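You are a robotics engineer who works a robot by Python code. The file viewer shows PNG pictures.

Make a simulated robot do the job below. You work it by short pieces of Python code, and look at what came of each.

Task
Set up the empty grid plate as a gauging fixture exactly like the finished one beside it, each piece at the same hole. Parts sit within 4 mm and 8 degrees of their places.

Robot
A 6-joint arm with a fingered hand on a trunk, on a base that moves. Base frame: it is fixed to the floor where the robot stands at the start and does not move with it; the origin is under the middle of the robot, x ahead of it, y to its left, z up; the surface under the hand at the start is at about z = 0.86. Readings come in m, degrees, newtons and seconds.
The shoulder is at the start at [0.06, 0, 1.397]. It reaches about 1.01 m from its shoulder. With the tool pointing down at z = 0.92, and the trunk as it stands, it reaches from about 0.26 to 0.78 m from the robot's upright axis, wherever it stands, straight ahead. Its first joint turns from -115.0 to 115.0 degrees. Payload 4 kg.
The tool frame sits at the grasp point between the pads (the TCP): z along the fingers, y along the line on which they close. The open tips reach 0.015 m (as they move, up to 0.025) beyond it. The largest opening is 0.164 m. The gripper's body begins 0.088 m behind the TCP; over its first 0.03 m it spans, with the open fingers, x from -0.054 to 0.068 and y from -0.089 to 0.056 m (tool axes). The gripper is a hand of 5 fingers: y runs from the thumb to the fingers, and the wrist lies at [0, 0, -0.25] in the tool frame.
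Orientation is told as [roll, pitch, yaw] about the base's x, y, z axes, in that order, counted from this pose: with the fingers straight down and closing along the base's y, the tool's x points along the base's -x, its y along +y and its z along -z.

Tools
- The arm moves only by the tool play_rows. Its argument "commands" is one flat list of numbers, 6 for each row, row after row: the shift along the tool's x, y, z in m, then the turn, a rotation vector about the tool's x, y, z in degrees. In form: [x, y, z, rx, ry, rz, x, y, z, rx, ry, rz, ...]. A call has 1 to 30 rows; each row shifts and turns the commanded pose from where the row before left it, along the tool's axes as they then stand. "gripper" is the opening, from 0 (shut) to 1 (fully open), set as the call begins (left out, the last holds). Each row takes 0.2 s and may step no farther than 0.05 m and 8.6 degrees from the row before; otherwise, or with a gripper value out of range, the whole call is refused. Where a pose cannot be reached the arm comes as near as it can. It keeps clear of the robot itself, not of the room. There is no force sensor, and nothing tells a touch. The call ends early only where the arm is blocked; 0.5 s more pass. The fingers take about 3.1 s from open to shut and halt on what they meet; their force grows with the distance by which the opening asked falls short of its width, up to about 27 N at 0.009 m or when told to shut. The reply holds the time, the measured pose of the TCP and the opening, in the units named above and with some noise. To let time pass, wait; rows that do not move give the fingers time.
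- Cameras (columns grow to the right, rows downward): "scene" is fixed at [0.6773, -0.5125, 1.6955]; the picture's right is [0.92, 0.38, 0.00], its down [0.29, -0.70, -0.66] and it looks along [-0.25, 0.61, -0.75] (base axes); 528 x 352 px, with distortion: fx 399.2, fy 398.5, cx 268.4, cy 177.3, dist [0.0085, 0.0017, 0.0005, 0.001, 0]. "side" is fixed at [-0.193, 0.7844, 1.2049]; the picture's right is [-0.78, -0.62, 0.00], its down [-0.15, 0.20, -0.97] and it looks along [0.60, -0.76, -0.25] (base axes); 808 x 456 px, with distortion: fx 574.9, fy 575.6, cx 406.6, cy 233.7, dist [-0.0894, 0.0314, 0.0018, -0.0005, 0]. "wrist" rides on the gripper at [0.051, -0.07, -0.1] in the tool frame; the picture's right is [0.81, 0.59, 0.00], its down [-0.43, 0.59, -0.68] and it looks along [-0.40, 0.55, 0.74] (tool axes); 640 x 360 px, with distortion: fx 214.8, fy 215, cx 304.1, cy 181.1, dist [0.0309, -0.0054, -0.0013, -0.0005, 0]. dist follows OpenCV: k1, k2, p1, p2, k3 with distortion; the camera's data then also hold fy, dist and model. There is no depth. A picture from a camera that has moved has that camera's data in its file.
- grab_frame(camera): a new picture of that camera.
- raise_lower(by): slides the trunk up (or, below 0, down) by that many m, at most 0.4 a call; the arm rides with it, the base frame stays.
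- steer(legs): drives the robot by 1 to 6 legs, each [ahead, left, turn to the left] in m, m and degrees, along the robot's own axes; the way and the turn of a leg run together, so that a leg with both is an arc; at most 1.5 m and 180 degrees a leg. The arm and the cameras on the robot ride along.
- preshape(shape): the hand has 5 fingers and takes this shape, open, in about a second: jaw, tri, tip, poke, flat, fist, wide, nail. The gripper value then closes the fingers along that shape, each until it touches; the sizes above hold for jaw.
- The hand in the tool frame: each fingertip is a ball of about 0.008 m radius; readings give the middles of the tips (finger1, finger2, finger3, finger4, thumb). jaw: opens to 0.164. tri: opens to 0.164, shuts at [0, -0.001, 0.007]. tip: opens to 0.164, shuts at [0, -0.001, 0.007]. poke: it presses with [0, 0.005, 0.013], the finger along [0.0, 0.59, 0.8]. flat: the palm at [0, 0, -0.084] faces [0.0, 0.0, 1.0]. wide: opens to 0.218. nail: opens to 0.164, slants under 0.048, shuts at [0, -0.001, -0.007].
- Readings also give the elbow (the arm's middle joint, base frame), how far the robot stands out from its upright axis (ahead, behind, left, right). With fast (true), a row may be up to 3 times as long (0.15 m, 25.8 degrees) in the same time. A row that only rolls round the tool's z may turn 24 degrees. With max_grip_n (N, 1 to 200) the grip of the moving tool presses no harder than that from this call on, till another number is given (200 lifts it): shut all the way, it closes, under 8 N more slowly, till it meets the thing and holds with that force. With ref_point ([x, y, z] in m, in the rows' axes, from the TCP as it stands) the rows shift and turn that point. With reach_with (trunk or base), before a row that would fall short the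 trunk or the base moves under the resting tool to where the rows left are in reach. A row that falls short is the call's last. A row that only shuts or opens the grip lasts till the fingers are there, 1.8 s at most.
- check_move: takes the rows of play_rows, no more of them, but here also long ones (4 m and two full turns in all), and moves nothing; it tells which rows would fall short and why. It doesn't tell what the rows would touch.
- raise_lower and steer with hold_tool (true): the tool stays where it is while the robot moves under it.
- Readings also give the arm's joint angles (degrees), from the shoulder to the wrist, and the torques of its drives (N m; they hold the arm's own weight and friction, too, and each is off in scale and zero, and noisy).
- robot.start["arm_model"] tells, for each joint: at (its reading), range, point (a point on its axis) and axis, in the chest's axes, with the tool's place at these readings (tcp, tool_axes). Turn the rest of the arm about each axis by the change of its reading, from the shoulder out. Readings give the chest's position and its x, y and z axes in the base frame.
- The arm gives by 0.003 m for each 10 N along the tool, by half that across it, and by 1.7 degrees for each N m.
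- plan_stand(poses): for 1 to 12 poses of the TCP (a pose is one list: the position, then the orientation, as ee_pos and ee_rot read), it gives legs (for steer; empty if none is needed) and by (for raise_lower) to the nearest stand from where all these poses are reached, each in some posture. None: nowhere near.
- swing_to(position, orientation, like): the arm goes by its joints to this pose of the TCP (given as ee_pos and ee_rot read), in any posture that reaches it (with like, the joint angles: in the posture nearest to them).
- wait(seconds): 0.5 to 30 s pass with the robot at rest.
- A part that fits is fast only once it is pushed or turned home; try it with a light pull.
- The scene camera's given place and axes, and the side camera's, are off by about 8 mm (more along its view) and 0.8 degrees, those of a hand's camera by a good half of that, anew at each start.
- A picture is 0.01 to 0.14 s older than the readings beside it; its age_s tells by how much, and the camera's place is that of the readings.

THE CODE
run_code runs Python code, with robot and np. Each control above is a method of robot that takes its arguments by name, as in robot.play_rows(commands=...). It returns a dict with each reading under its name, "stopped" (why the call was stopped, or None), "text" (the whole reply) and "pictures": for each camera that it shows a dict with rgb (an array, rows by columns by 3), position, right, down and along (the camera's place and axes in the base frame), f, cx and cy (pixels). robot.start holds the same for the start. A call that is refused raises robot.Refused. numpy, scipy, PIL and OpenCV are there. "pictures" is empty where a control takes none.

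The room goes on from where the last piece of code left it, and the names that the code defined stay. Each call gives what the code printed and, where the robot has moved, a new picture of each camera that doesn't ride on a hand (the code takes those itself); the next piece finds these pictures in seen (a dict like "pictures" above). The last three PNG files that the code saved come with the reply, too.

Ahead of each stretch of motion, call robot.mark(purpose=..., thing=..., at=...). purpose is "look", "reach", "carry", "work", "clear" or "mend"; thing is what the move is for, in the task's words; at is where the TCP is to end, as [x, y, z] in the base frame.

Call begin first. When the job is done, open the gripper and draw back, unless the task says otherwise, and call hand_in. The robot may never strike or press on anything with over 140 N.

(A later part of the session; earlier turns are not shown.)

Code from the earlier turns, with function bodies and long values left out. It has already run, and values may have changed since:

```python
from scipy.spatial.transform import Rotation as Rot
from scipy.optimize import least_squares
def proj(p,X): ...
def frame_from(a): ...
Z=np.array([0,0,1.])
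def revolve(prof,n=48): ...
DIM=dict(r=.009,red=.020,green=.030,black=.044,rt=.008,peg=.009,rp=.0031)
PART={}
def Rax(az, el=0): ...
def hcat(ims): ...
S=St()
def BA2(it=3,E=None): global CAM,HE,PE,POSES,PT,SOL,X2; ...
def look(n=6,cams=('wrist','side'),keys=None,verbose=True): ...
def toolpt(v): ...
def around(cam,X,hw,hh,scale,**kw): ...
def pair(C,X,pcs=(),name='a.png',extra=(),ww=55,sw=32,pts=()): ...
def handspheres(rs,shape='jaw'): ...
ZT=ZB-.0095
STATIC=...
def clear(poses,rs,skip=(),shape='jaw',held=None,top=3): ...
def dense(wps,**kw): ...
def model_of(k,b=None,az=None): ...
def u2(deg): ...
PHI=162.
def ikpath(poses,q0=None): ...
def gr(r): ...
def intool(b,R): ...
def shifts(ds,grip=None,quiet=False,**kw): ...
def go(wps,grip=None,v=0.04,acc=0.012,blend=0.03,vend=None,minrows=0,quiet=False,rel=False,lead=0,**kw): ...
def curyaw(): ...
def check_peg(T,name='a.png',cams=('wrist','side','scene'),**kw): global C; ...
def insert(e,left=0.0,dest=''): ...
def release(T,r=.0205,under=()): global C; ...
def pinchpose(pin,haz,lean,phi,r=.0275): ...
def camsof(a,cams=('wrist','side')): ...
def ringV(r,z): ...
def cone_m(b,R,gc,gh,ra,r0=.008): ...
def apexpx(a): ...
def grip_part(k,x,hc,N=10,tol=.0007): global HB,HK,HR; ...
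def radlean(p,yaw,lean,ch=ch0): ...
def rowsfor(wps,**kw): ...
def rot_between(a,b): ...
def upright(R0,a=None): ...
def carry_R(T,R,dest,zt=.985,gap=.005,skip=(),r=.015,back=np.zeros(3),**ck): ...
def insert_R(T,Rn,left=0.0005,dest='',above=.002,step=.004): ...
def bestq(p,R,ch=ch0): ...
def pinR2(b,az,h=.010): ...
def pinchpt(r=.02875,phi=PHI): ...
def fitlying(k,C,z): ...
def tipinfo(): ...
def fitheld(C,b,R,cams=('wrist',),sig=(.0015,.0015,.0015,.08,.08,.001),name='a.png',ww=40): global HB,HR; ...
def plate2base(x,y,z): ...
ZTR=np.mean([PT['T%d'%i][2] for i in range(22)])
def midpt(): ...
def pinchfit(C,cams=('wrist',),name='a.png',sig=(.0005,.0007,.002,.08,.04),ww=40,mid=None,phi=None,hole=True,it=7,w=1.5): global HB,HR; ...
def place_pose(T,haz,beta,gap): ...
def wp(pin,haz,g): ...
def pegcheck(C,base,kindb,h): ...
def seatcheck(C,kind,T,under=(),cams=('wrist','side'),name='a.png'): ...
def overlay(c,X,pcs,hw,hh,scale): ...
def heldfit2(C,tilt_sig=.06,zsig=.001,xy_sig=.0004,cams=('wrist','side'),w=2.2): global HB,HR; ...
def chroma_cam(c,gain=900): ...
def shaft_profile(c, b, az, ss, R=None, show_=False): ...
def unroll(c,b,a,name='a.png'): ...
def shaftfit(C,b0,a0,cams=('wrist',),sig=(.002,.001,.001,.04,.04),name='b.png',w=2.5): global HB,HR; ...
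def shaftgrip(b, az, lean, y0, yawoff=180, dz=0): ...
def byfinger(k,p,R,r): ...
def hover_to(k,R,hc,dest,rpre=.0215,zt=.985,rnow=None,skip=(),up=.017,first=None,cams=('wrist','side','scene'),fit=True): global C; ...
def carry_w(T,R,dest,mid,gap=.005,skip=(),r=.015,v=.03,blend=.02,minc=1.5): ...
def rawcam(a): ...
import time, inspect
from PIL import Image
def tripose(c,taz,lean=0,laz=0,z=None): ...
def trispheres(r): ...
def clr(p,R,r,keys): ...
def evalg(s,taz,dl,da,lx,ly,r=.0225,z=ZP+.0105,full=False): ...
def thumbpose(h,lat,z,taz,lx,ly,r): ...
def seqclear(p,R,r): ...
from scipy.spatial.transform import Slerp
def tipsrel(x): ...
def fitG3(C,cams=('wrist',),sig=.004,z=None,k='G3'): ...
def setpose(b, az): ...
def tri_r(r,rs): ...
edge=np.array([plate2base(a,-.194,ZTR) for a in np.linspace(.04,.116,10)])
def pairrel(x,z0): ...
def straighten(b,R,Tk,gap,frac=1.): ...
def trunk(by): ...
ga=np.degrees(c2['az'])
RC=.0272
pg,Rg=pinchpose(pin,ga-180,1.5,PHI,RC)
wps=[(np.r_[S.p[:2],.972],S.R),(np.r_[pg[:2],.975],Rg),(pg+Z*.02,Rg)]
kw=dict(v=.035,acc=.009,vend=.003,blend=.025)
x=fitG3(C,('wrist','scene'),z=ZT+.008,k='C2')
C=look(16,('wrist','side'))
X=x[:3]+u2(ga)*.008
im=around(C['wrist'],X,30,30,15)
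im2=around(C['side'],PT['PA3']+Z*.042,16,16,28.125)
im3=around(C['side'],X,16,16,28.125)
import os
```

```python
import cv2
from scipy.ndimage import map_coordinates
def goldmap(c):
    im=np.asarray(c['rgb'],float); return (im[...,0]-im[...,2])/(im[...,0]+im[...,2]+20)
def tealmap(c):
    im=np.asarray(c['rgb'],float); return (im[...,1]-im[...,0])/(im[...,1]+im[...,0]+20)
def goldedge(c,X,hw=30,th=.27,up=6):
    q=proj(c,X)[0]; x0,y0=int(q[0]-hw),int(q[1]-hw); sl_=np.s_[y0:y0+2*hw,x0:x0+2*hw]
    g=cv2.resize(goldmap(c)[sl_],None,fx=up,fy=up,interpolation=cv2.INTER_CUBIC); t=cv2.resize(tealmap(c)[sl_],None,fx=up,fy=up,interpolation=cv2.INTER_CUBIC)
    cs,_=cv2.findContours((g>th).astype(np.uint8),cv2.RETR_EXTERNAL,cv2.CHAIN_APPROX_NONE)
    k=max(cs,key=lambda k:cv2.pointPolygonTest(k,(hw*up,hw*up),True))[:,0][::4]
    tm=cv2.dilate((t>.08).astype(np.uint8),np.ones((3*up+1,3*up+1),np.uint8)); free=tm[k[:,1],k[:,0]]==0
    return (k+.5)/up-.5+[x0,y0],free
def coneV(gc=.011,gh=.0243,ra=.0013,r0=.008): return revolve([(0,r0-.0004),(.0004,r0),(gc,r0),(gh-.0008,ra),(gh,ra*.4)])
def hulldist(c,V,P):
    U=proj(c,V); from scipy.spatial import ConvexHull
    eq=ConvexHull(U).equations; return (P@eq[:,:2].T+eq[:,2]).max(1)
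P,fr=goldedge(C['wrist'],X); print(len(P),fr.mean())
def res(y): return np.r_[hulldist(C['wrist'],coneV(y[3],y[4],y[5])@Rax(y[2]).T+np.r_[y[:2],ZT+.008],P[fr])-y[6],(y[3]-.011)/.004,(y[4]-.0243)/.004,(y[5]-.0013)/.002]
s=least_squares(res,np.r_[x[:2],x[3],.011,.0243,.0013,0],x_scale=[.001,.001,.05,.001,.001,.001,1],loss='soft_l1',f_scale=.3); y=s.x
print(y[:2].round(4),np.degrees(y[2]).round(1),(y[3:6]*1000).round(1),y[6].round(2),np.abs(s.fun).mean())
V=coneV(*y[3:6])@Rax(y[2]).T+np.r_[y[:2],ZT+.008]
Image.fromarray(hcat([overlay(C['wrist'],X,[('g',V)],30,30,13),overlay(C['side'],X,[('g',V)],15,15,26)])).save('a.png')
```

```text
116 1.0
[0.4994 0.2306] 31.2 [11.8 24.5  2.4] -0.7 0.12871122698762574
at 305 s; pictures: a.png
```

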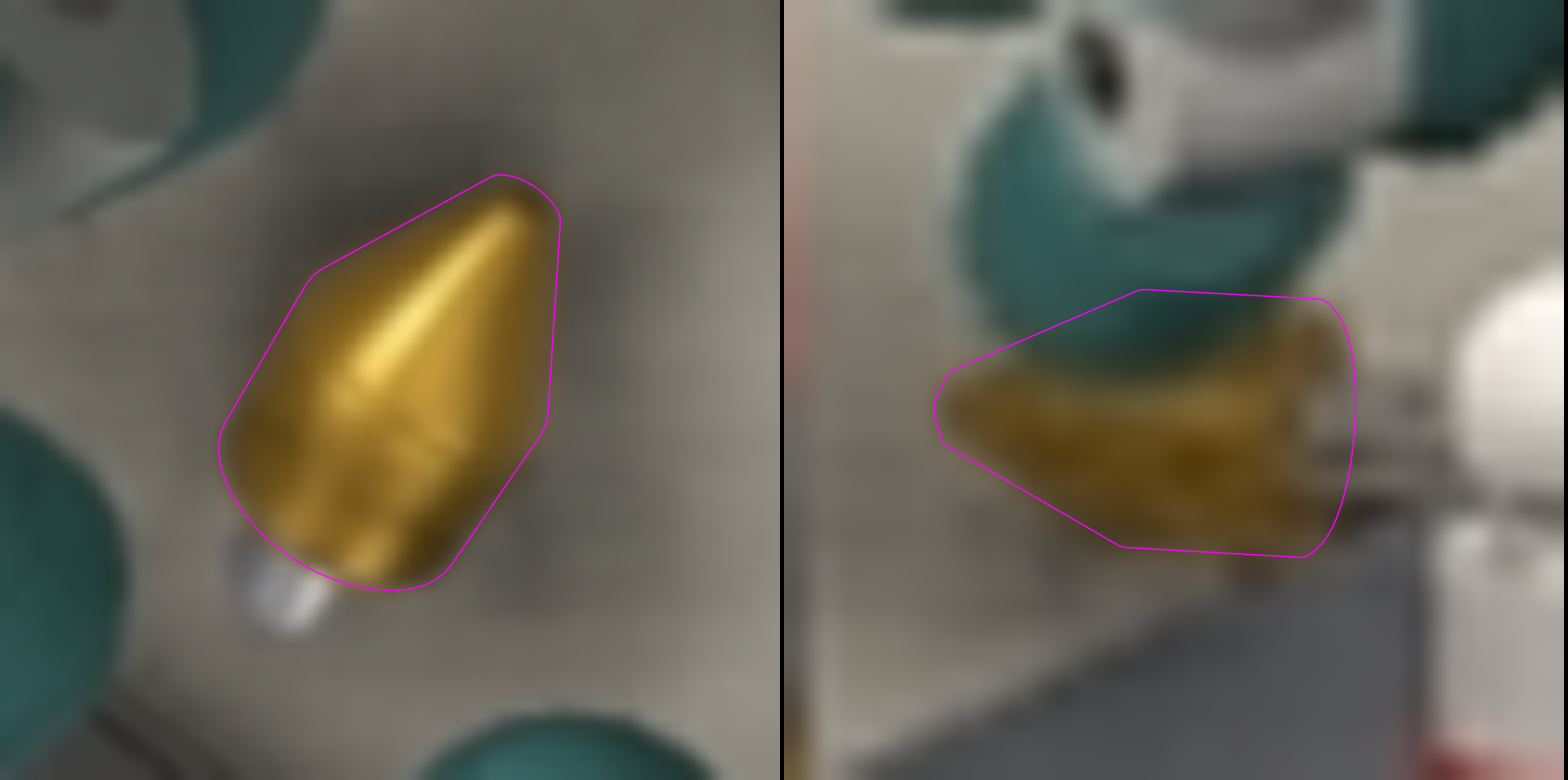

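```python
CV=dict(gc=.0118,gh=.0245,ra=.0022)
def conefit(C,z,b,az,th=.25):
    X=np.r_[b[:2],z]+u2(np.degrees(az))*.008; P,fr=goldedge(C['wrist'],X,th=th,hw=36); V0=coneV(**CV)
    s=least_squares(lambda y:np.r_[hulldist(C['wrist'],V0@Rax(y[2]).T+np.r_[y[:2],z],P[fr])-y[3],(y[3]+.6)/.1],np.r_[b[:2],az,-.6],x_scale=[.001,.001,.05,1],loss='soft_l1',f_scale=.3); y=s.x
    print('cone',y[:2].round(4),np.degrees(y[2]).round(1),y[3].round(2),fr.sum(),np.abs(s.fun).mean().round(2)); return np.r_[y[:2],z,y[2]]
def cone_pcs(b,R): return [('gold',coneV(**CV)@R.T+b),('steel',revolve([(-.0095,.0034),(0,.0034)])@R.T+b)]
x=conefit(C,ZT+.008,y,y[2]); PART['C2'].update(b=x[:3].copy(),az=float(x[3])); ga=np.degrees(x[3])
pin=np.r_[x[:2],ZT+.0100]+u2(ga)*.006
pg,Rg=pinchpose(pin,ga-180,1.5,PHI,RC); print(pg,clear([(pg,Rg)],.0315,top=4))
go([(pg+Z*.012,Rg),(pg,Rg)],v=.008,acc=.004,vend=.002,blend=.005,rel=True); tipinfo()
C=look(12,('wrist','side')); x=conefit(C,ZT+.008,x,x[3]); pairrel(x,ZT)
pair(C,x[:3]+u2(ga)*.008,cone_pcs(x[:3],Rax(x[3])),ww=50,sw=28,pts=[toolpt(t) for t in S.tips])
```

```text
cone [0.4994 0.2307] 31.1 -0.56 117 0.15
[0.52326159 0.24505807 0.87877362] [(0.4, 'bench', 'f3.2', 0), (0.8, 'plate', 'f4.2', 0), (1.8, 'C2', 'f3.2', 0), (9.2, 'K2', 'f4.0', 0)]
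t 306.2 stopped None | p [0.5234 0.2463 0.8776] rpy [  -0.32    1.49 -167.01] | ee [0.5236, 0.2466, 0.8773] [-0.3, 1.4, -167.0] | cmd-p [ 1.9  1.3 -0.2] gap 0.0468
   tips r [31.9 30.7 31.5 31.4 30.9] z [6.9 6.  6.1 6.  7.6] q [-27.8, 63.8, 0.0, 95.1, 0.0, 19.4, 104.9] tq [0.22, -30.48, -0.16, -5.35, -0.32, -0.03, 0.04] chest [0.0036, 0.0032, 1.3718]
r [31.9 30.7 31.5 31.4 30.9] daz [-1.  1. -2.  0. -1.] sep34 37.9 mid [-23.8   8.    6.1]
holes 6 / 6 corr [ 0.9 -1.   1.   1.8 -1.1 -0.2] sd [0.18 0.07 0.15] -> p [0.5243 0.2453 0.8785] [  -0.41    1.57 -167.03] cmd-p [ 1.   2.3 -1.2]
cone [0.4991 0.231 ] 29.9 -0.46 108 0.35
f3 h, lat, z [  4.6 -19.9  10.6]
f4 h, lat, z [ 3.6 17.9 10.6]
pinch h, lat, z [ 6.  -0.6 10. ]
at 306 s; pictures: scene, side, a.png
```

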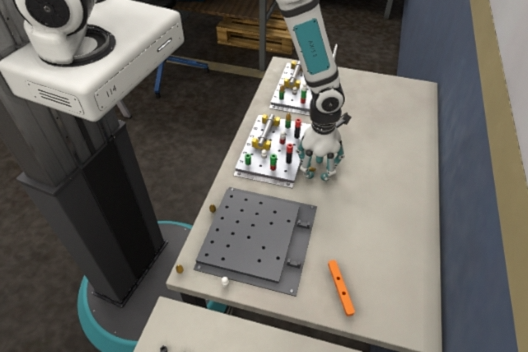

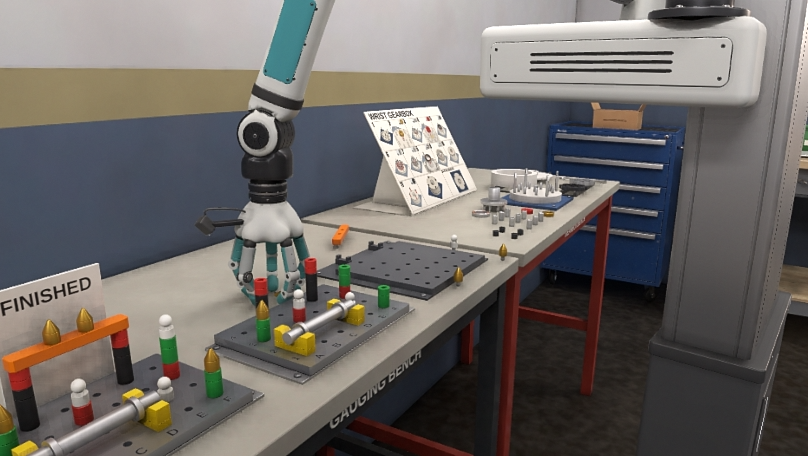

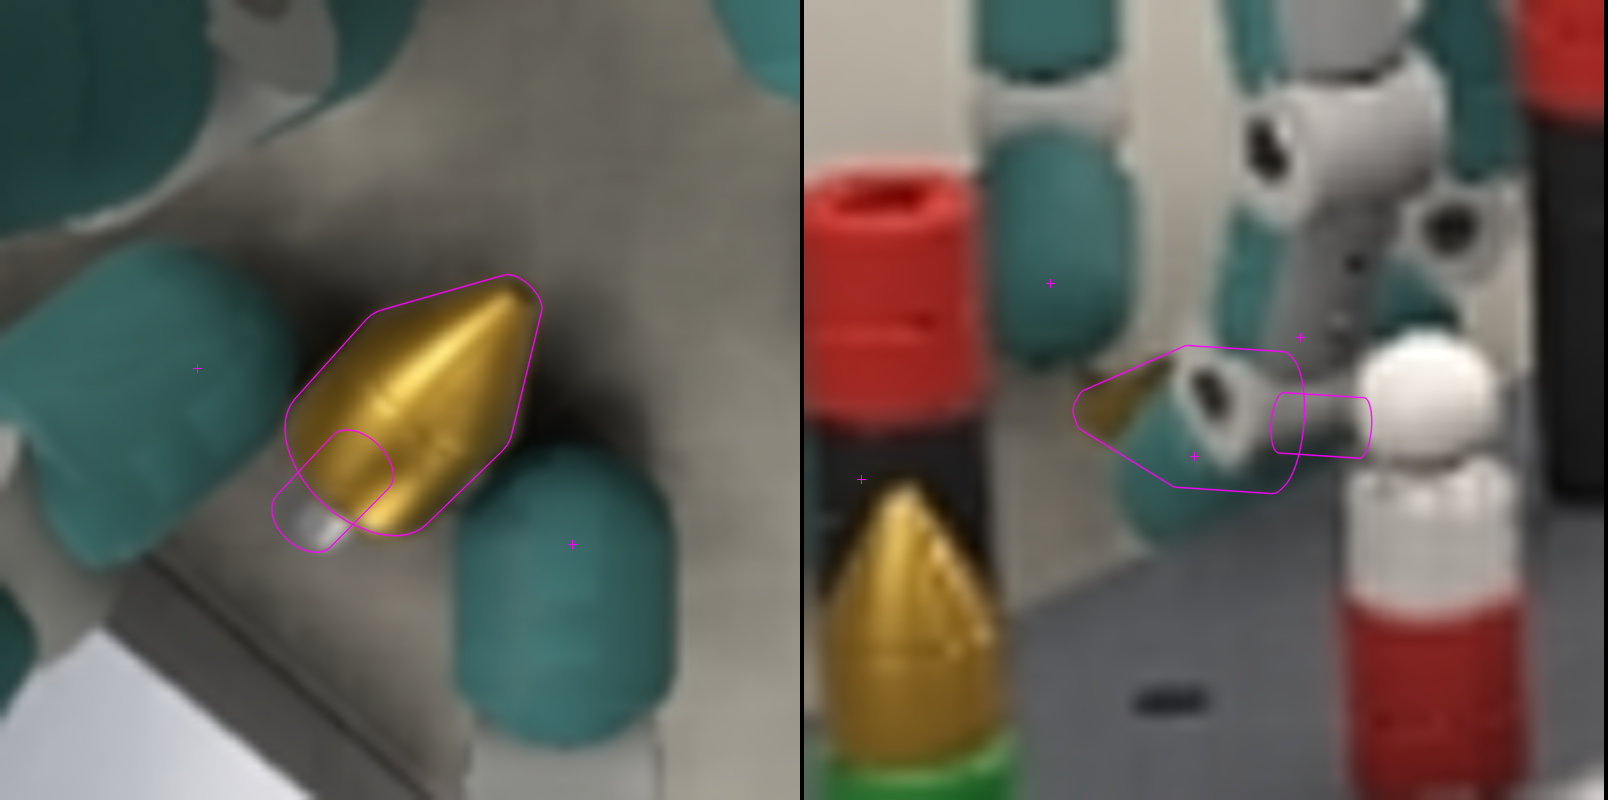

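```python
d=u2(ga+90)*.0007-Z*.001
shifts([d,[0,0,0]],quiet=True)
shifts([[0,0,0]]*3,grip=gr(.023),max_grip_n=8); tipinfo()
C=look(12,('wrist','side')); x=conefit(C,ZT+.008,x[:3]+u2(ga)*.003,x[3]); pairrel(x,ZT)
pair(C,x[:3]+u2(ga)*.008,cone_pcs(x[:3],Rax(x[3])),ww=50,sw=28,pts=[toolpt(t) for t in S.tips])
```

```text
t 308.3 stopped None | p [0.5238 0.2464 0.8774] rpy [  -0.31    1.46 -167.11] | ee [0.5246, 0.2463, 0.8764] [-0.3, 1.4, -167.0] | cmd-p [ 1.2  1.8 -1.1] gap 0.0289
   tips r [22.8 22.4 22.8 23.5 22.3] z [6.3 6.  6.7 7.  7.1] q [-27.9, 63.9, 0.0, 94.9, 0.0, 19.4, 104.9] tq [0.15, -29.26, 0.26, -5.46, -0.37, 0.22, -0.03] chest [0.0035, 0.0032, 1.3718]
r [22.8 22.4 22.8 23.5 22.3] daz [ 3.  0. -2.  1.  1.] sep34 28.2 mid [-17.4   5.6   6.8]
holes 10 / 11 corr [ 0.6 -0.5  0.6  1.9 -0.2  1.1] sd [0.16 0.06 0.14] -> p [0.5244 0.246  0.8781] [  -0.42    1.49 -167.04] cmd-p [ 0.6  2.3 -1.7]
cone [0.502 0.233] 28.9 -0.41 76 0.28
f3 h, lat, z [  8.6 -14.2   9.7]
f4 h, lat, z [ 6.7 13.9  9.3]
pinch h, lat, z [ 2.7 -0.3  9.5]
at 308 s; pictures: scene, side, a.png
```

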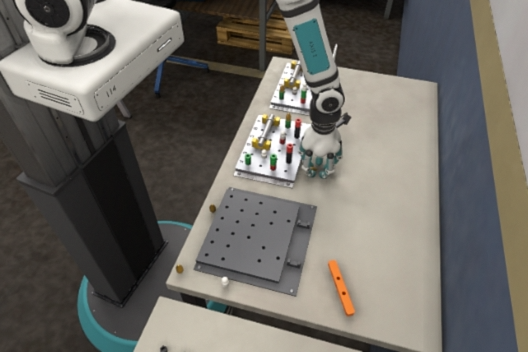

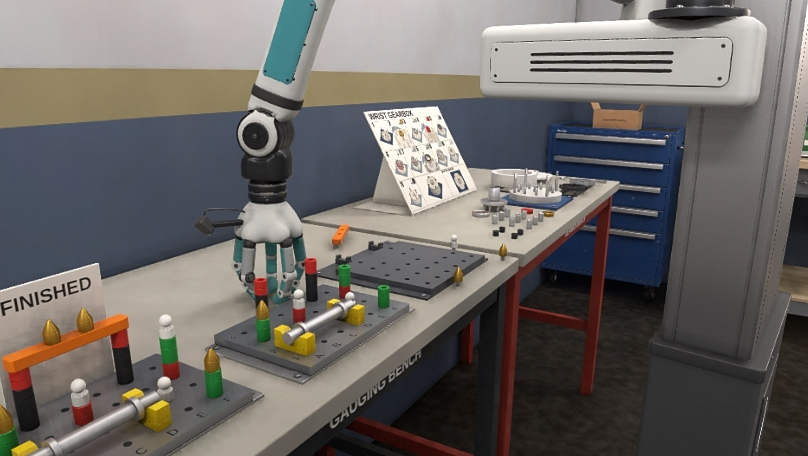

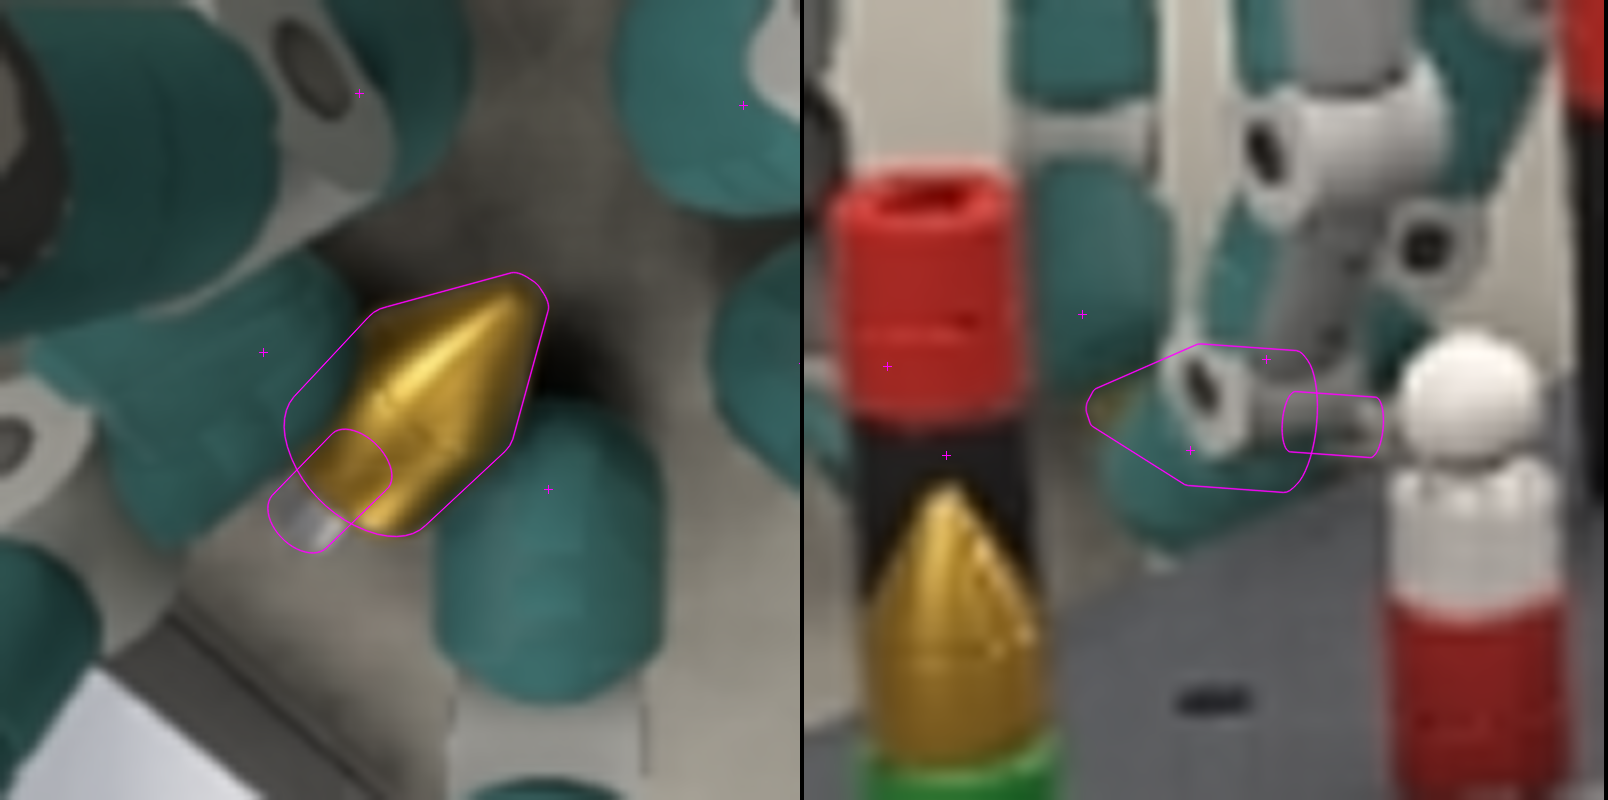

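```python
HK='C2'; HB,HR=intool(x[:3],Rax(x[3])); print(HB*1000,HR[:,2])
robot.mark(purpose='carry',thing='brass cone, tipping it in the pinch on the dark plate',at=[0.49,0.105,0.887])
shifts([[0,0,.002],[0,0,.004],[0,0,.007]]); tipinfo()
def conehold(C,cams=('wrist',),sig=(.0007,.0007,.0012,.07,.05),name='a.png',ww=40,sw=22,th=.25,extra=()):
    # pose of the pinched cone: lateral, depth and axial shift of the cylinder's middle, pivot and skew
    global HB,HR
    a0=HR[:,2]; e2=u2(PHI+90); e2=e2-a0*(e2@a0); e2/=np.linalg.norm(e2); n=np.cross(a0,e2); c0=HB+a0*.007; V0=coneV(**CV)
    def pose(y):
        a=a0+n*y[3]+e2*y[4]; a/=np.linalg.norm(a); hb=c0+e2*y[0]+n*y[1]+a0*y[2]-a*.007
        return toolpt(hb),np.array(frame_from(S.R@a)).T
    E=[]
    for c in cams:
        P,fr=goldedge(C[c],toolpt(c0+a0*.003),th=th,hw=40 if c=='wrist' else 16); E.append((C[c],P[fr],1. if c=='wrist' else 1.3))
    def res(y):
        b,R=pose(y); V=V0@R.T+b
        return np.concatenate([(hulldist(c,V,P)-y[5+i])*w for i,(c,P,w) in enumerate(E)]+[y[:5]/sig*1.2,(y[5:]-[-.5 if c=='wrist' else -.2 for c in cams])/.15])
    s=least_squares(res,np.zeros(5+len(cams)),x_scale=list(sig)+[1]*len(cams),loss='soft_l1',f_scale=.4); y=s.x
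    b,R=pose(y); HB,HR=intool(b,R); a=HR[:,2]; m_=midpt()
    print('cone shift',(y[:3]*1000).round(2),np.degrees(y[3:5]).round(1),'dil',y[5:].round(2),[len(e[1]) for e in E],'| rel %.1f lat %.1f h %.1f fwd %.1f'%(np.degrees(np.arcsin(a[2])),np.degrees(np.arcsin(a@u2(PHI+90))),(m_-HB)@a*1000,-(HB-m_)@n*1000),'world',R[:,2].round(3))
    if name: pair(C,b+R[:,2]*.004,cone_pcs(b,R)+list(extra),name,ww=ww,sw=sw)
    return b,R
C=look(12,('wrist','side')); b,R=conehold(C)
```

```text
[-24.87161168   7.64115517   8.16246229] [ 0.96098538 -0.27527386  0.02704446]
t 309.5 stopped None | p [0.5241 0.2459 0.8894] rpy [  -0.33    1.53 -167.06] | ee [0.5238, 0.2466, 0.8885] [-0.3, 1.4, -167.0] | cmd-p [ 0.9  2.3 -0.1] gap 0.0295
   tips r [22.8 22.4 23.4 23.5 22.3] z [6.3 6.  6.9 7.  7.1] q [-27.8, 62.2, 0.0, 96.2, 0.0, 19.9, 104.9] tq [0.67, -30.94, -0.22, -6.62, -0.39, 0.12, 0.01] chest [0.0036, 0.0031, 1.3718]
r [22.8 22.4 23.4 23.5 22.3] daz [ 3.  0. -1.  1.  1.] sep34 28.2 mid [-17.8   5.8   7. ]
holes 12 / 12 corr [ 0.4 -0.6  0.4  1.8  0.2 -0.2] sd [0.22 0.07 0.19] -> p [0.5245 0.2453 0.8899] [  -0.43    1.54 -167.07] cmd-p [ 0.5  2.9 -0.5]
cone shift [ 0.15 -0.04 -0.87] [-0.7 -0.2] dil [-0.56] [73] | rel 2.3 lat -2.2 h 8.2 fwd 1.4 world [ 0.877  0.48  -0.012]
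at 310 s; pictures: scene, side, a.png
```

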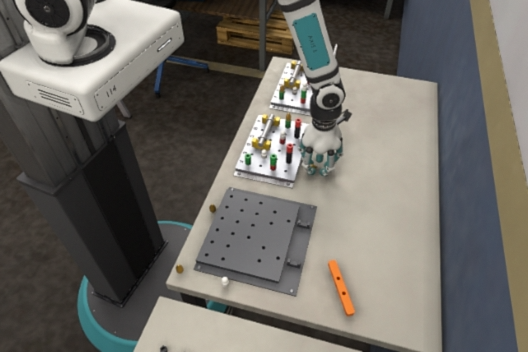

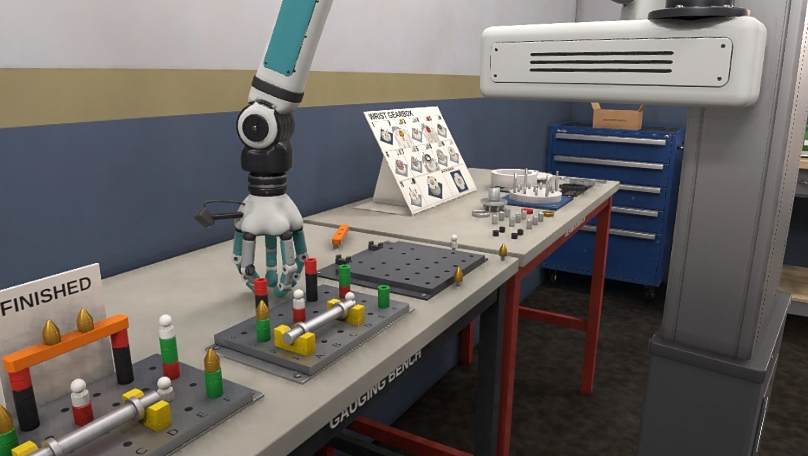

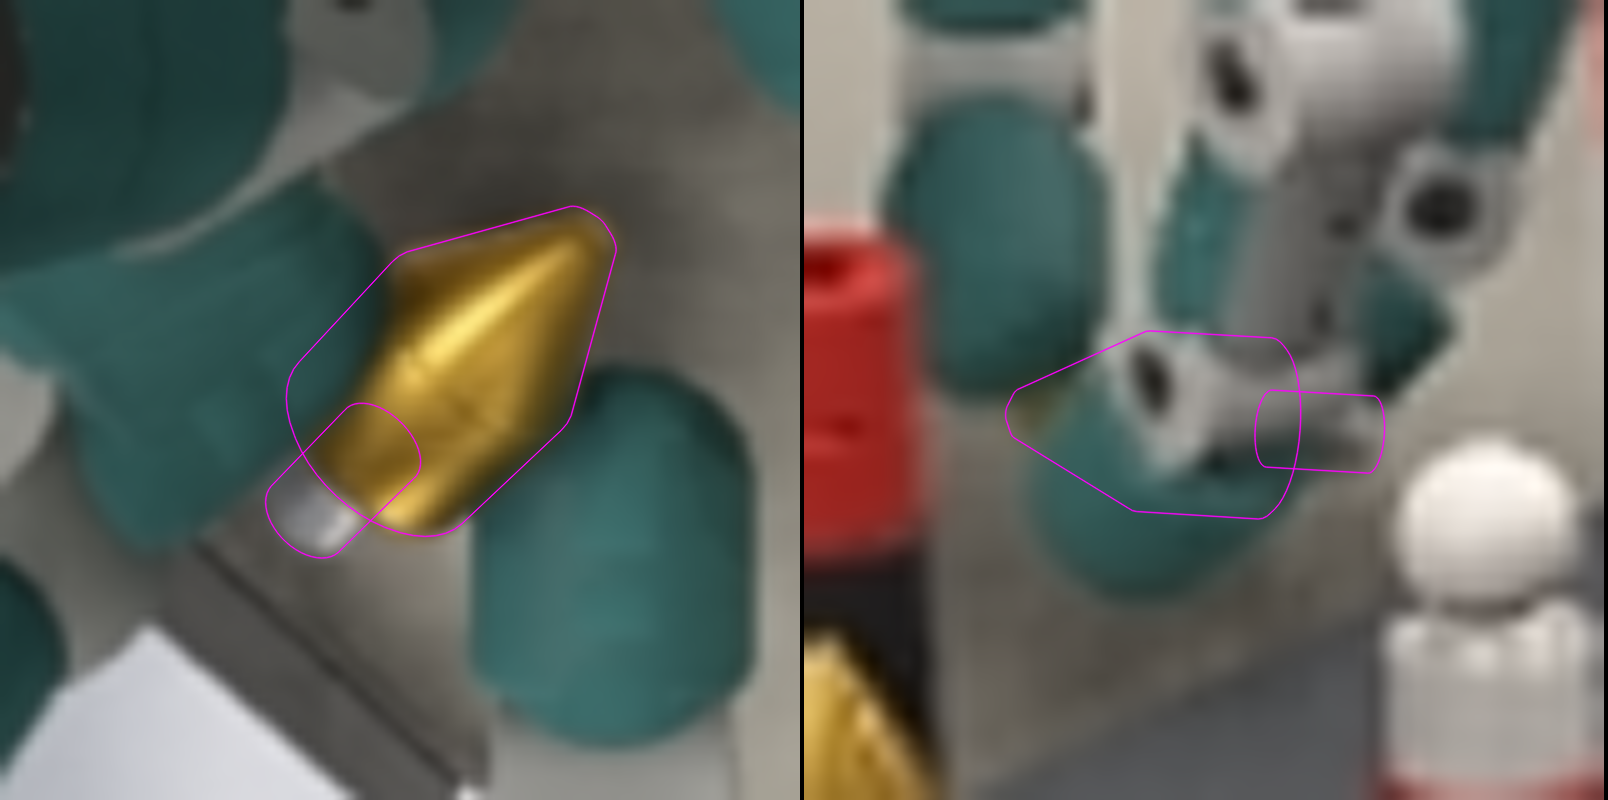

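```python
pc=midpt(); print(pc)
site=plate2base(.080,-.2065,ZTR+.0098)
pv,Rv=wp(site,-85,-11.5); print(clear([(pv,Rv)],.023,skip=['C2'],top=4),clear([(pv,Rv)],.030,skip=['C2'],top=4))
sl=Slerp([0,1],Rot.from_matrix([S.R,Rv]))
wps=[(S.p+np.array([.008,0,.022]),S.R),(np.array([.525,.165,.922]),sl(.55).as_matrix()),(pv+Z*.024,Rv),(pv+Z*.004,Rv)]; kw=dict(v=.028,acc=.007,vend=.003,blend=.015)
ds=dense(wps,**kw); print(len(ds)//4,clear(ds,.023,skip=['C2'],top=5)); Q=ikpath(ds); print(Q[-1].round(1),Q[:,-1].max())
cl=clear(ds,.023,skip=['C2'],top=1)[0]; assert cl[0]>2.5
go(wps,**kw); tipinfo(); C=look(12,('wrist','side')); b,R=conehold(C)
print('pinch above tray',((toolpt(midpt())[2]-ZTR)*1000).round(1),'shoulder rim',((b+R[:,2]*.0118)[2]-.008*np.hypot(*R[:2,2])-ZTR)*1000)
```

```text
[-0.01775  0.0058   0.00695]
[(0.1, 'tray', 'f3.2', 0), (6.6, 'bench', 'f1.2', 0), (6.9, 'traybase', 'f2.2', 0), (17.4, 'flange', 'f1.2', 0)] [(1.2, 'tray', 'f3.2', 0), (5.2, 'bench', 'f1.2', 0), (6.5, 'traybase', 'f2.2', 0), (12.9, 'flange', 'f1.2', 0)]
14 [(4.1, 'tray', 'f3.2', 55), (10.6, 'bench', 'f1.2', 55), (10.9, 'traybase', 'f2.2', 55), (15.7, 'R2', 'f4.0', 0), (16.7, 'K2', 'f4.0', 0)]
[-19.9  58.4 109.  -36.2  19.1  67.8   0. ] 5.836286002889953e-12
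t 312.9 stopped None | p [0.4854 0.1045 0.8906] rpy [   3.67  -10.43 -103.62] | ee [0.4857, 0.1056, 0.89] [3.7, -10.4, -103.6] | cmd-p [2.  1.8 1.8] gap 0.0287
   tips r [22.8 22.4 23.4 23.1 22.3] z [6.3 6.  6.9 7.1 7.1] q [-19.7, 58.3, 0.0, 109.4, -36.3, 18.3, 68.0] tq [-0.16, -27.82, 0.07, -3.91, -0.39, 0.29, 0.06] chest [0.0035, 0.0027, 1.3718]
r [22.8 22.4 23.4 23.1 22.3] daz [ 3.  0. -1. -1.  1.] sep34 27.3 mid [-17.7   6.3   7. ]
holes 10 / 10 corr [ 0.2 -0.2  1.5 -0.2  0.7  1.4] sd [0.1  0.14 0.23] -> p [0.4856 0.1042 0.8921] [   3.64  -10.45 -103.53] cmd-p [1.8 2.  0.3]
cone shift [-0.42 -0.06  0.27] [-0.9 -0.6] dil [-0.68] [67] | rel 3.1 lat -2.9 h 7.8 fwd 1.4 world [-0.031  0.969 -0.245]
pinch above tray 12.7 shoulder rim 2.5488078415081272
at 313 s; pictures: scene, side, a.png
```

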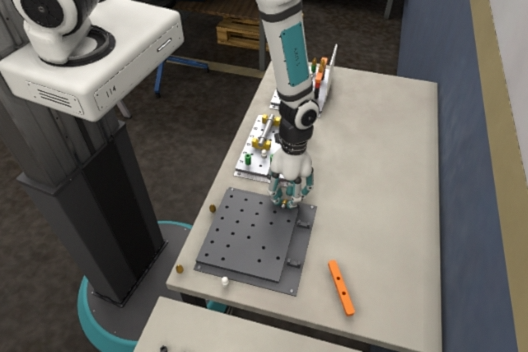

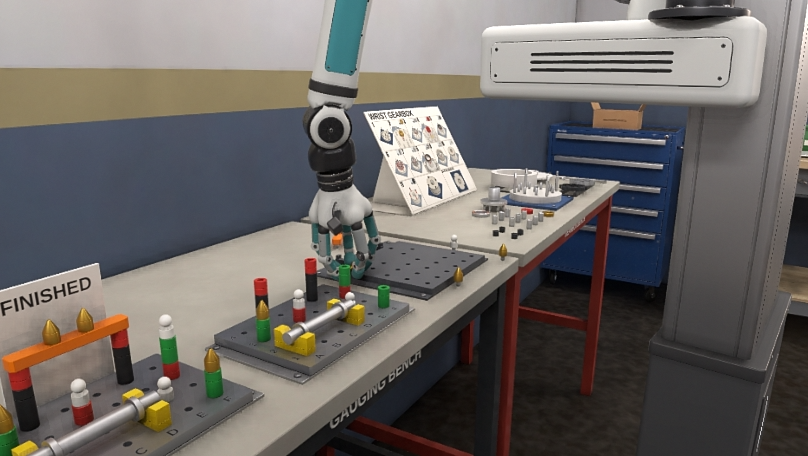

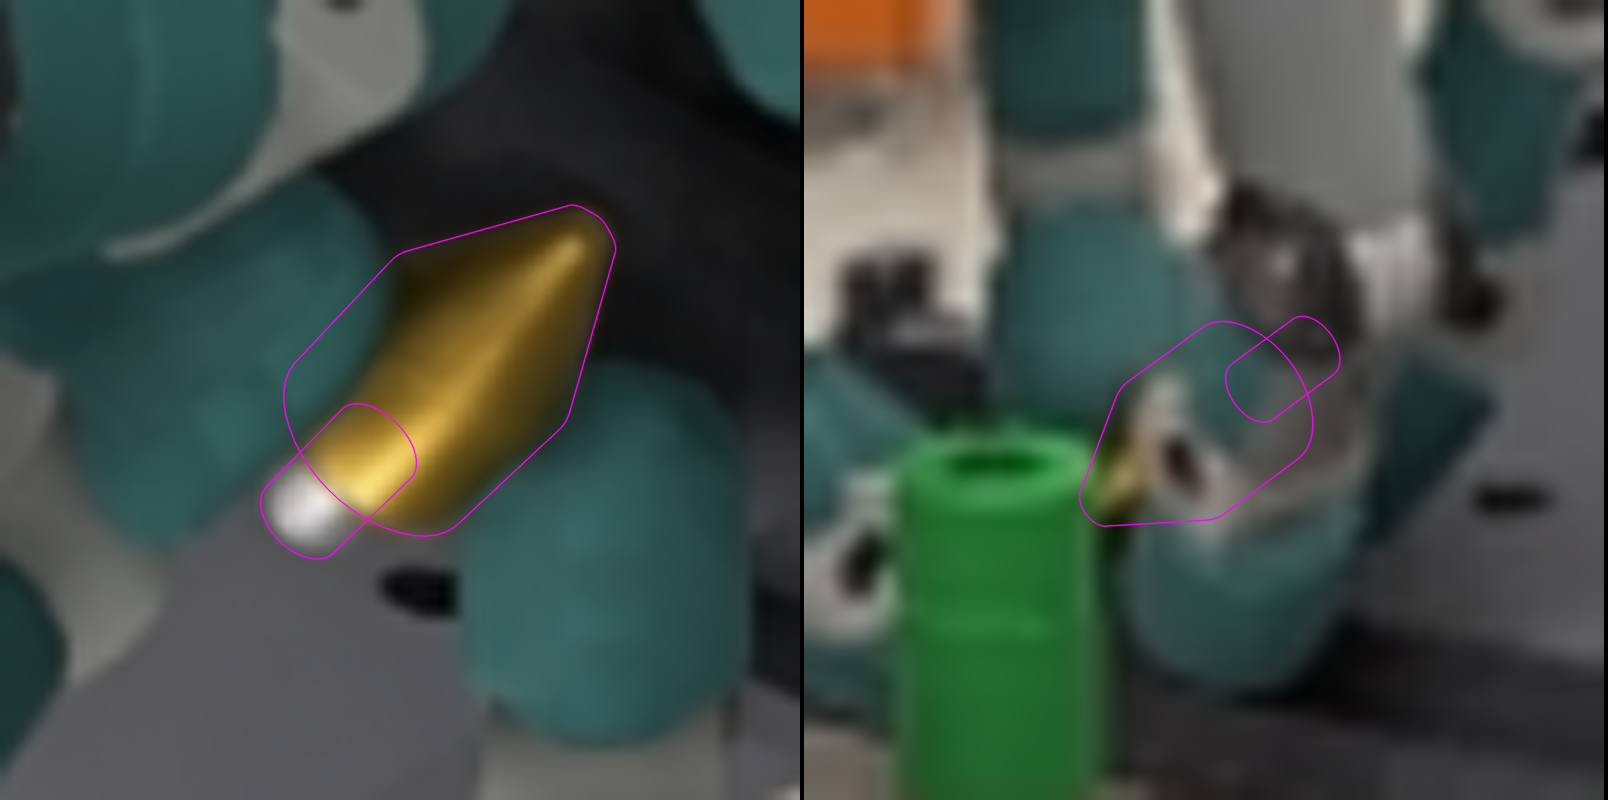

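```python
shifts([[0,0,-.0018],[0,0,-.0012]],quiet=True)
shifts([[0,0,0]]*2,grip=gr(.0295),max_grip_n=8); tipinfo()
C=look(12,('wrist','side')); x=conefit(C,ZTR+.008,b-u2(92)*.003,np.radians(92)); pairrel(x,ZTR)
pair(C,x[:3]+u2(92)*.008,cone_pcs(x[:3],Rax(x[3])),ww=45,sw=28,pts=[toolpt(t) for t in S.tips])
```

```text
t 315.3 stopped None | p [0.4859 0.1034 0.8892] rpy [   3.71  -10.48 -103.64] | ee [0.4866, 0.1034, 0.8884] [3.7, -10.4, -103.6] | cmd-p [1.5 2.8 0.2] gap 0.0435
   tips r [29.3 28.9 29.9 30.1 29.1] z [6.6 7.6 6.2 6.3 7.3] q [-19.7, 58.7, 0.0, 109.0, -36.4, 18.2, 68.2] tq [-0.31, -27.5, -0.41, -3.76, -0.4, 0.49, 0.08] chest [0.0024, 0.0028, 1.3714]
r [29.3 28.9 29.9 30.1 29.1] daz [-0.  1.  5. -4.  1.] sep34 31.5 mid [-24.3   7.8   6.2]
holes 11 / 12 corr [ 0.1  0.8  0.1 -0.1  1.3  1.4] sd [0.09 0.15 0.18] -> p [0.486  0.1042 0.8893] [   3.64  -10.5  -103.55] cmd-p [1.4 2.  0.1]
cone [0.4891 0.068 ] 92.6 -0.74 72 0.24
f3 h, lat, z [ 10.8 -15.2  12.1]
f4 h, lat, z [ 9.5 16.3 11.9]
pinch h, lat, z [12.3  0.5 11.1]
at 315 s; pictures: scene, side, a.png
```

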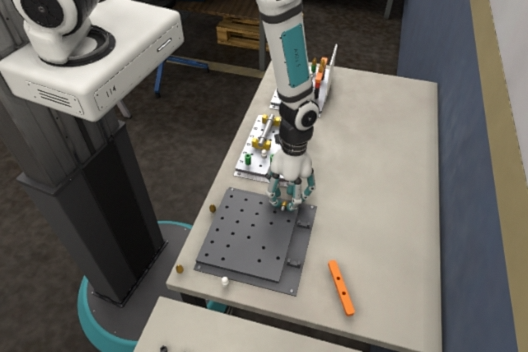

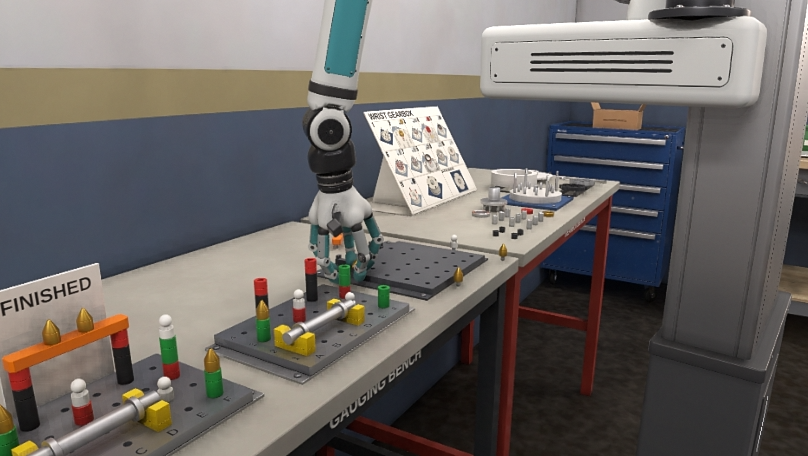

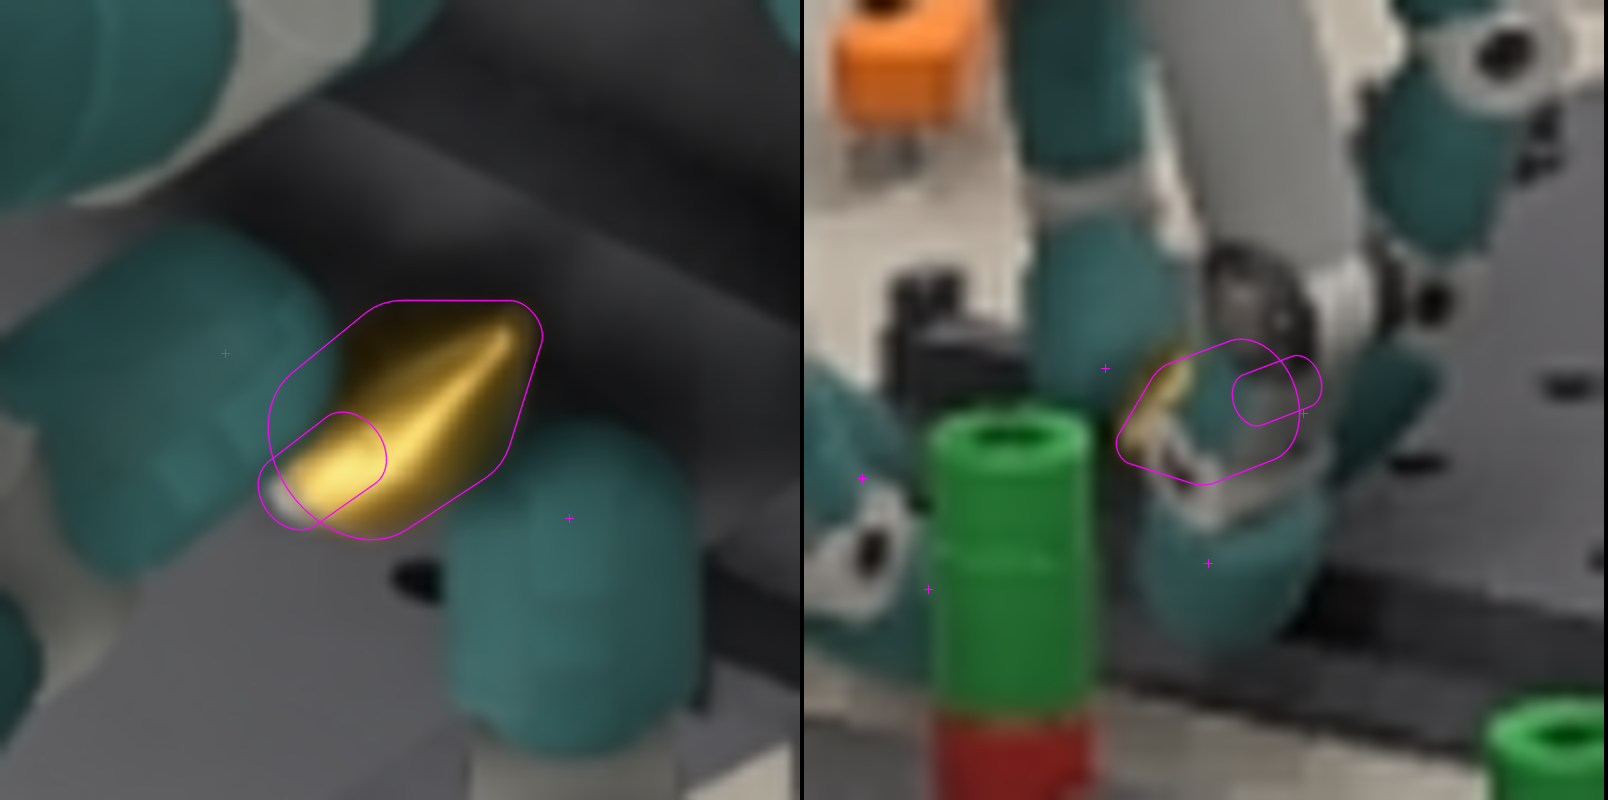

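```python
ga=np.degrees(x[3]); d=-u2(ga)*.005-Z*.0010-u2(ga+90)*.0005
shifts([[0,0,0],d*.3,d*.4,d*.3],grip=gr(.0335),max_grip_n=8); tipinfo()
C=look(12,('wrist','side')); x=conefit(C,ZTR+.008,x,x[3]); pairrel(x,ZTR)
pair(C,x[:3]+u2(92)*.008,cone_pcs(x[:3],Rax(x[3])),ww=45,sw=28,pts=[toolpt(t) for t in S.tips])
```

```text
t 316.7 stopped None | p [0.486  0.0977 0.8884] rpy [   3.7   -10.38 -103.64] | ee [0.487, 0.0985, 0.8876] [3.7, -10.4, -103.6] | cmd-p [2.1 3.5 0. ] gap 0.0496
   tips r [33.9 33.7 34.2 33.1 33.5] z [5.9 7.6 6.8 7.  6.5] q [-19.0, 58.7, 0.0, 109.3, -37.3, 17.9, 68.4] tq [0.37, -26.79, -0.1, -4.43, -0.42, 0.27, 0.09] chest [0.0024, 0.0028, 1.3714]
r [33.9 33.7 34.2 33.1 33.5] daz [ 0. -0.  1.  0.  1.] sep34 39.3 mid [-26.    8.6   6.9]
holes 8 / 8 corr [ 0.   0.3  0.4 -0.5  2.2  1. ] sd [0.1  0.13 0.18] -> p [0.486  0.098  0.8888] [   3.59  -10.44 -103.56] cmd-p [ 2.1  3.2 -0.4]
cone [0.49   0.0678] 95.7 -0.78 109 0.31
f3 h, lat, z [  1.5 -18.3  11.5]
f4 h, lat, z [ 3.2 20.9 10.9]
pinch h, lat, z [ 6.4  1.3 10.6]
at 317 s; pictures: scene, side, a.png
```

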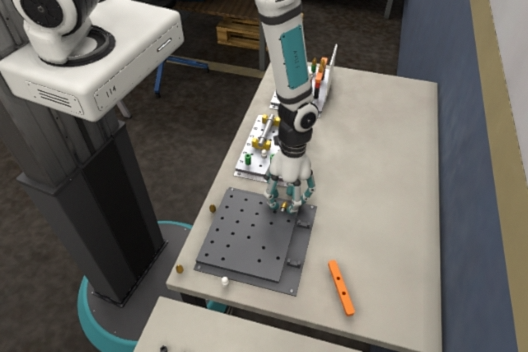

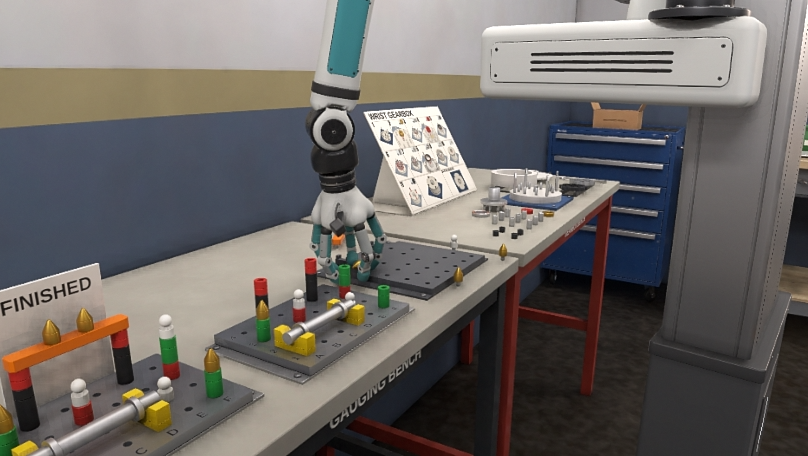

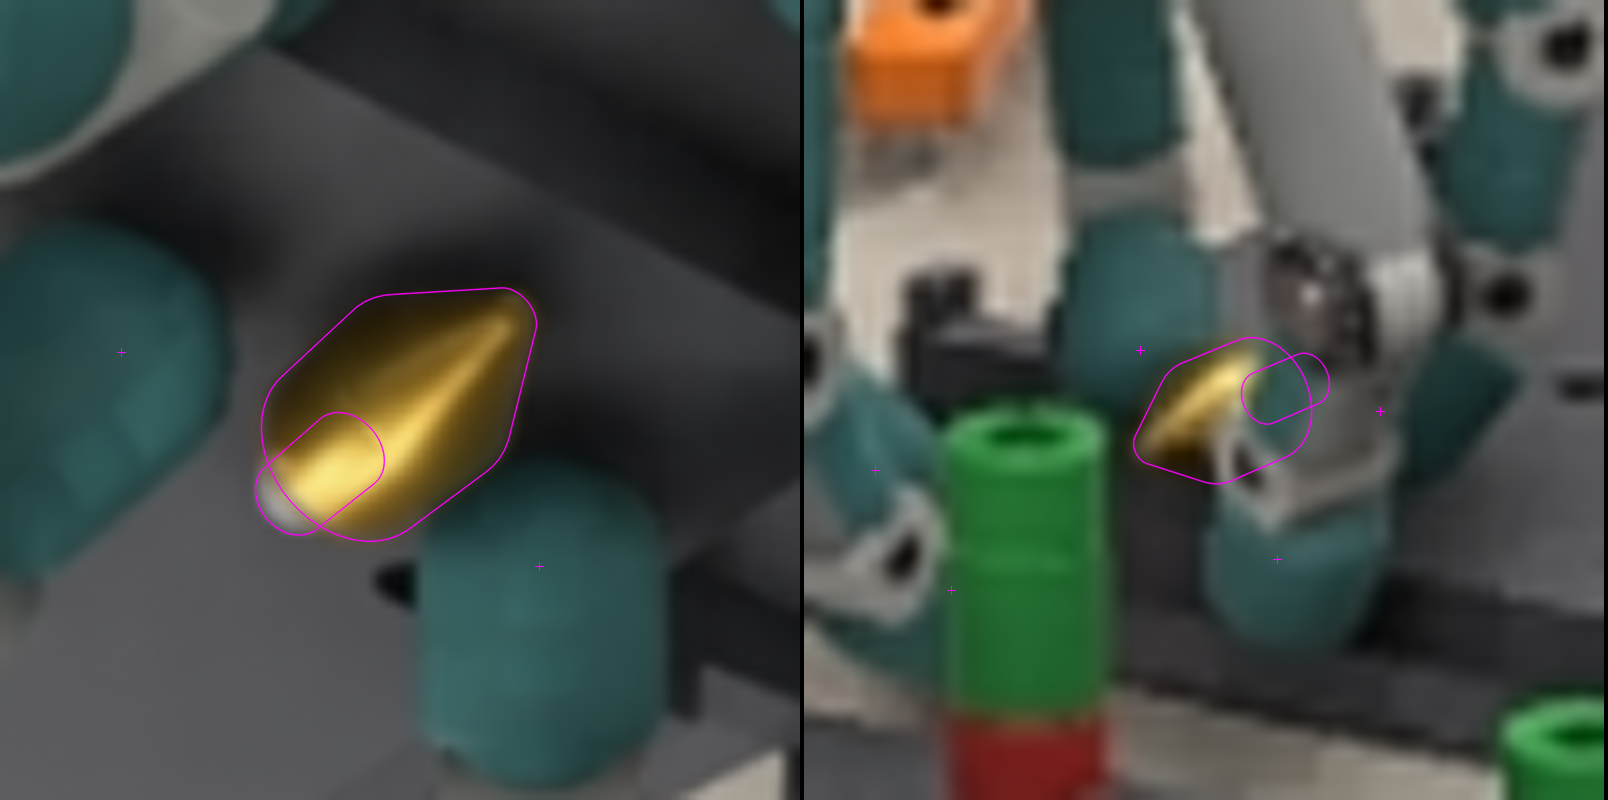

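```python
for dy in (0,.003,.006):
    print(dy,[(r_,[round(float((STATIC['tray']((handspheres(r_)[0]@S.R.T+S.p+u2(ga)*dy))-handspheres(r_)[1])[[i for i,m_ in enumerate(handspheres(r_)[2]) if m_.startswith('f%d'%f)]].min()*1000),1) for f in (2,3,4,5)]) for r_ in (.029,.026,.023)])
w=dict(C['wrist']); w['rgb']=(255*(np.asarray(w['rgb'],float)/255)**.5)
pair({'wrist':w},x[:3]+u2(92)*.015,cone_pcs(x[:3],Rax(x[3])),ww=70,pts=list(edge))
```

```text
0 [(0.029, [-1.8, 0.7, 0.6, 1.2]), (0.026, [-2.3, 0.3, 0.2, 0.2]), (0.023, [-2.8, -0.2, -0.3, -0.7])]
0.003 [(0.029, [0.9, 0.7, 0.6, 4.0]), (0.026, [0.3, 0.3, 0.2, 3.0]), (0.023, [-0.3, -0.2, -0.3, 2.1])]
0.006 [(0.029, [3.8, 0.7, 0.6, 6.9]), (0.026, [3.1, 0.3, 0.2, 5.9]), (0.023, [2.5, -0.2, -0.3, 4.9])]
at 317 s; pictures: a.png
```

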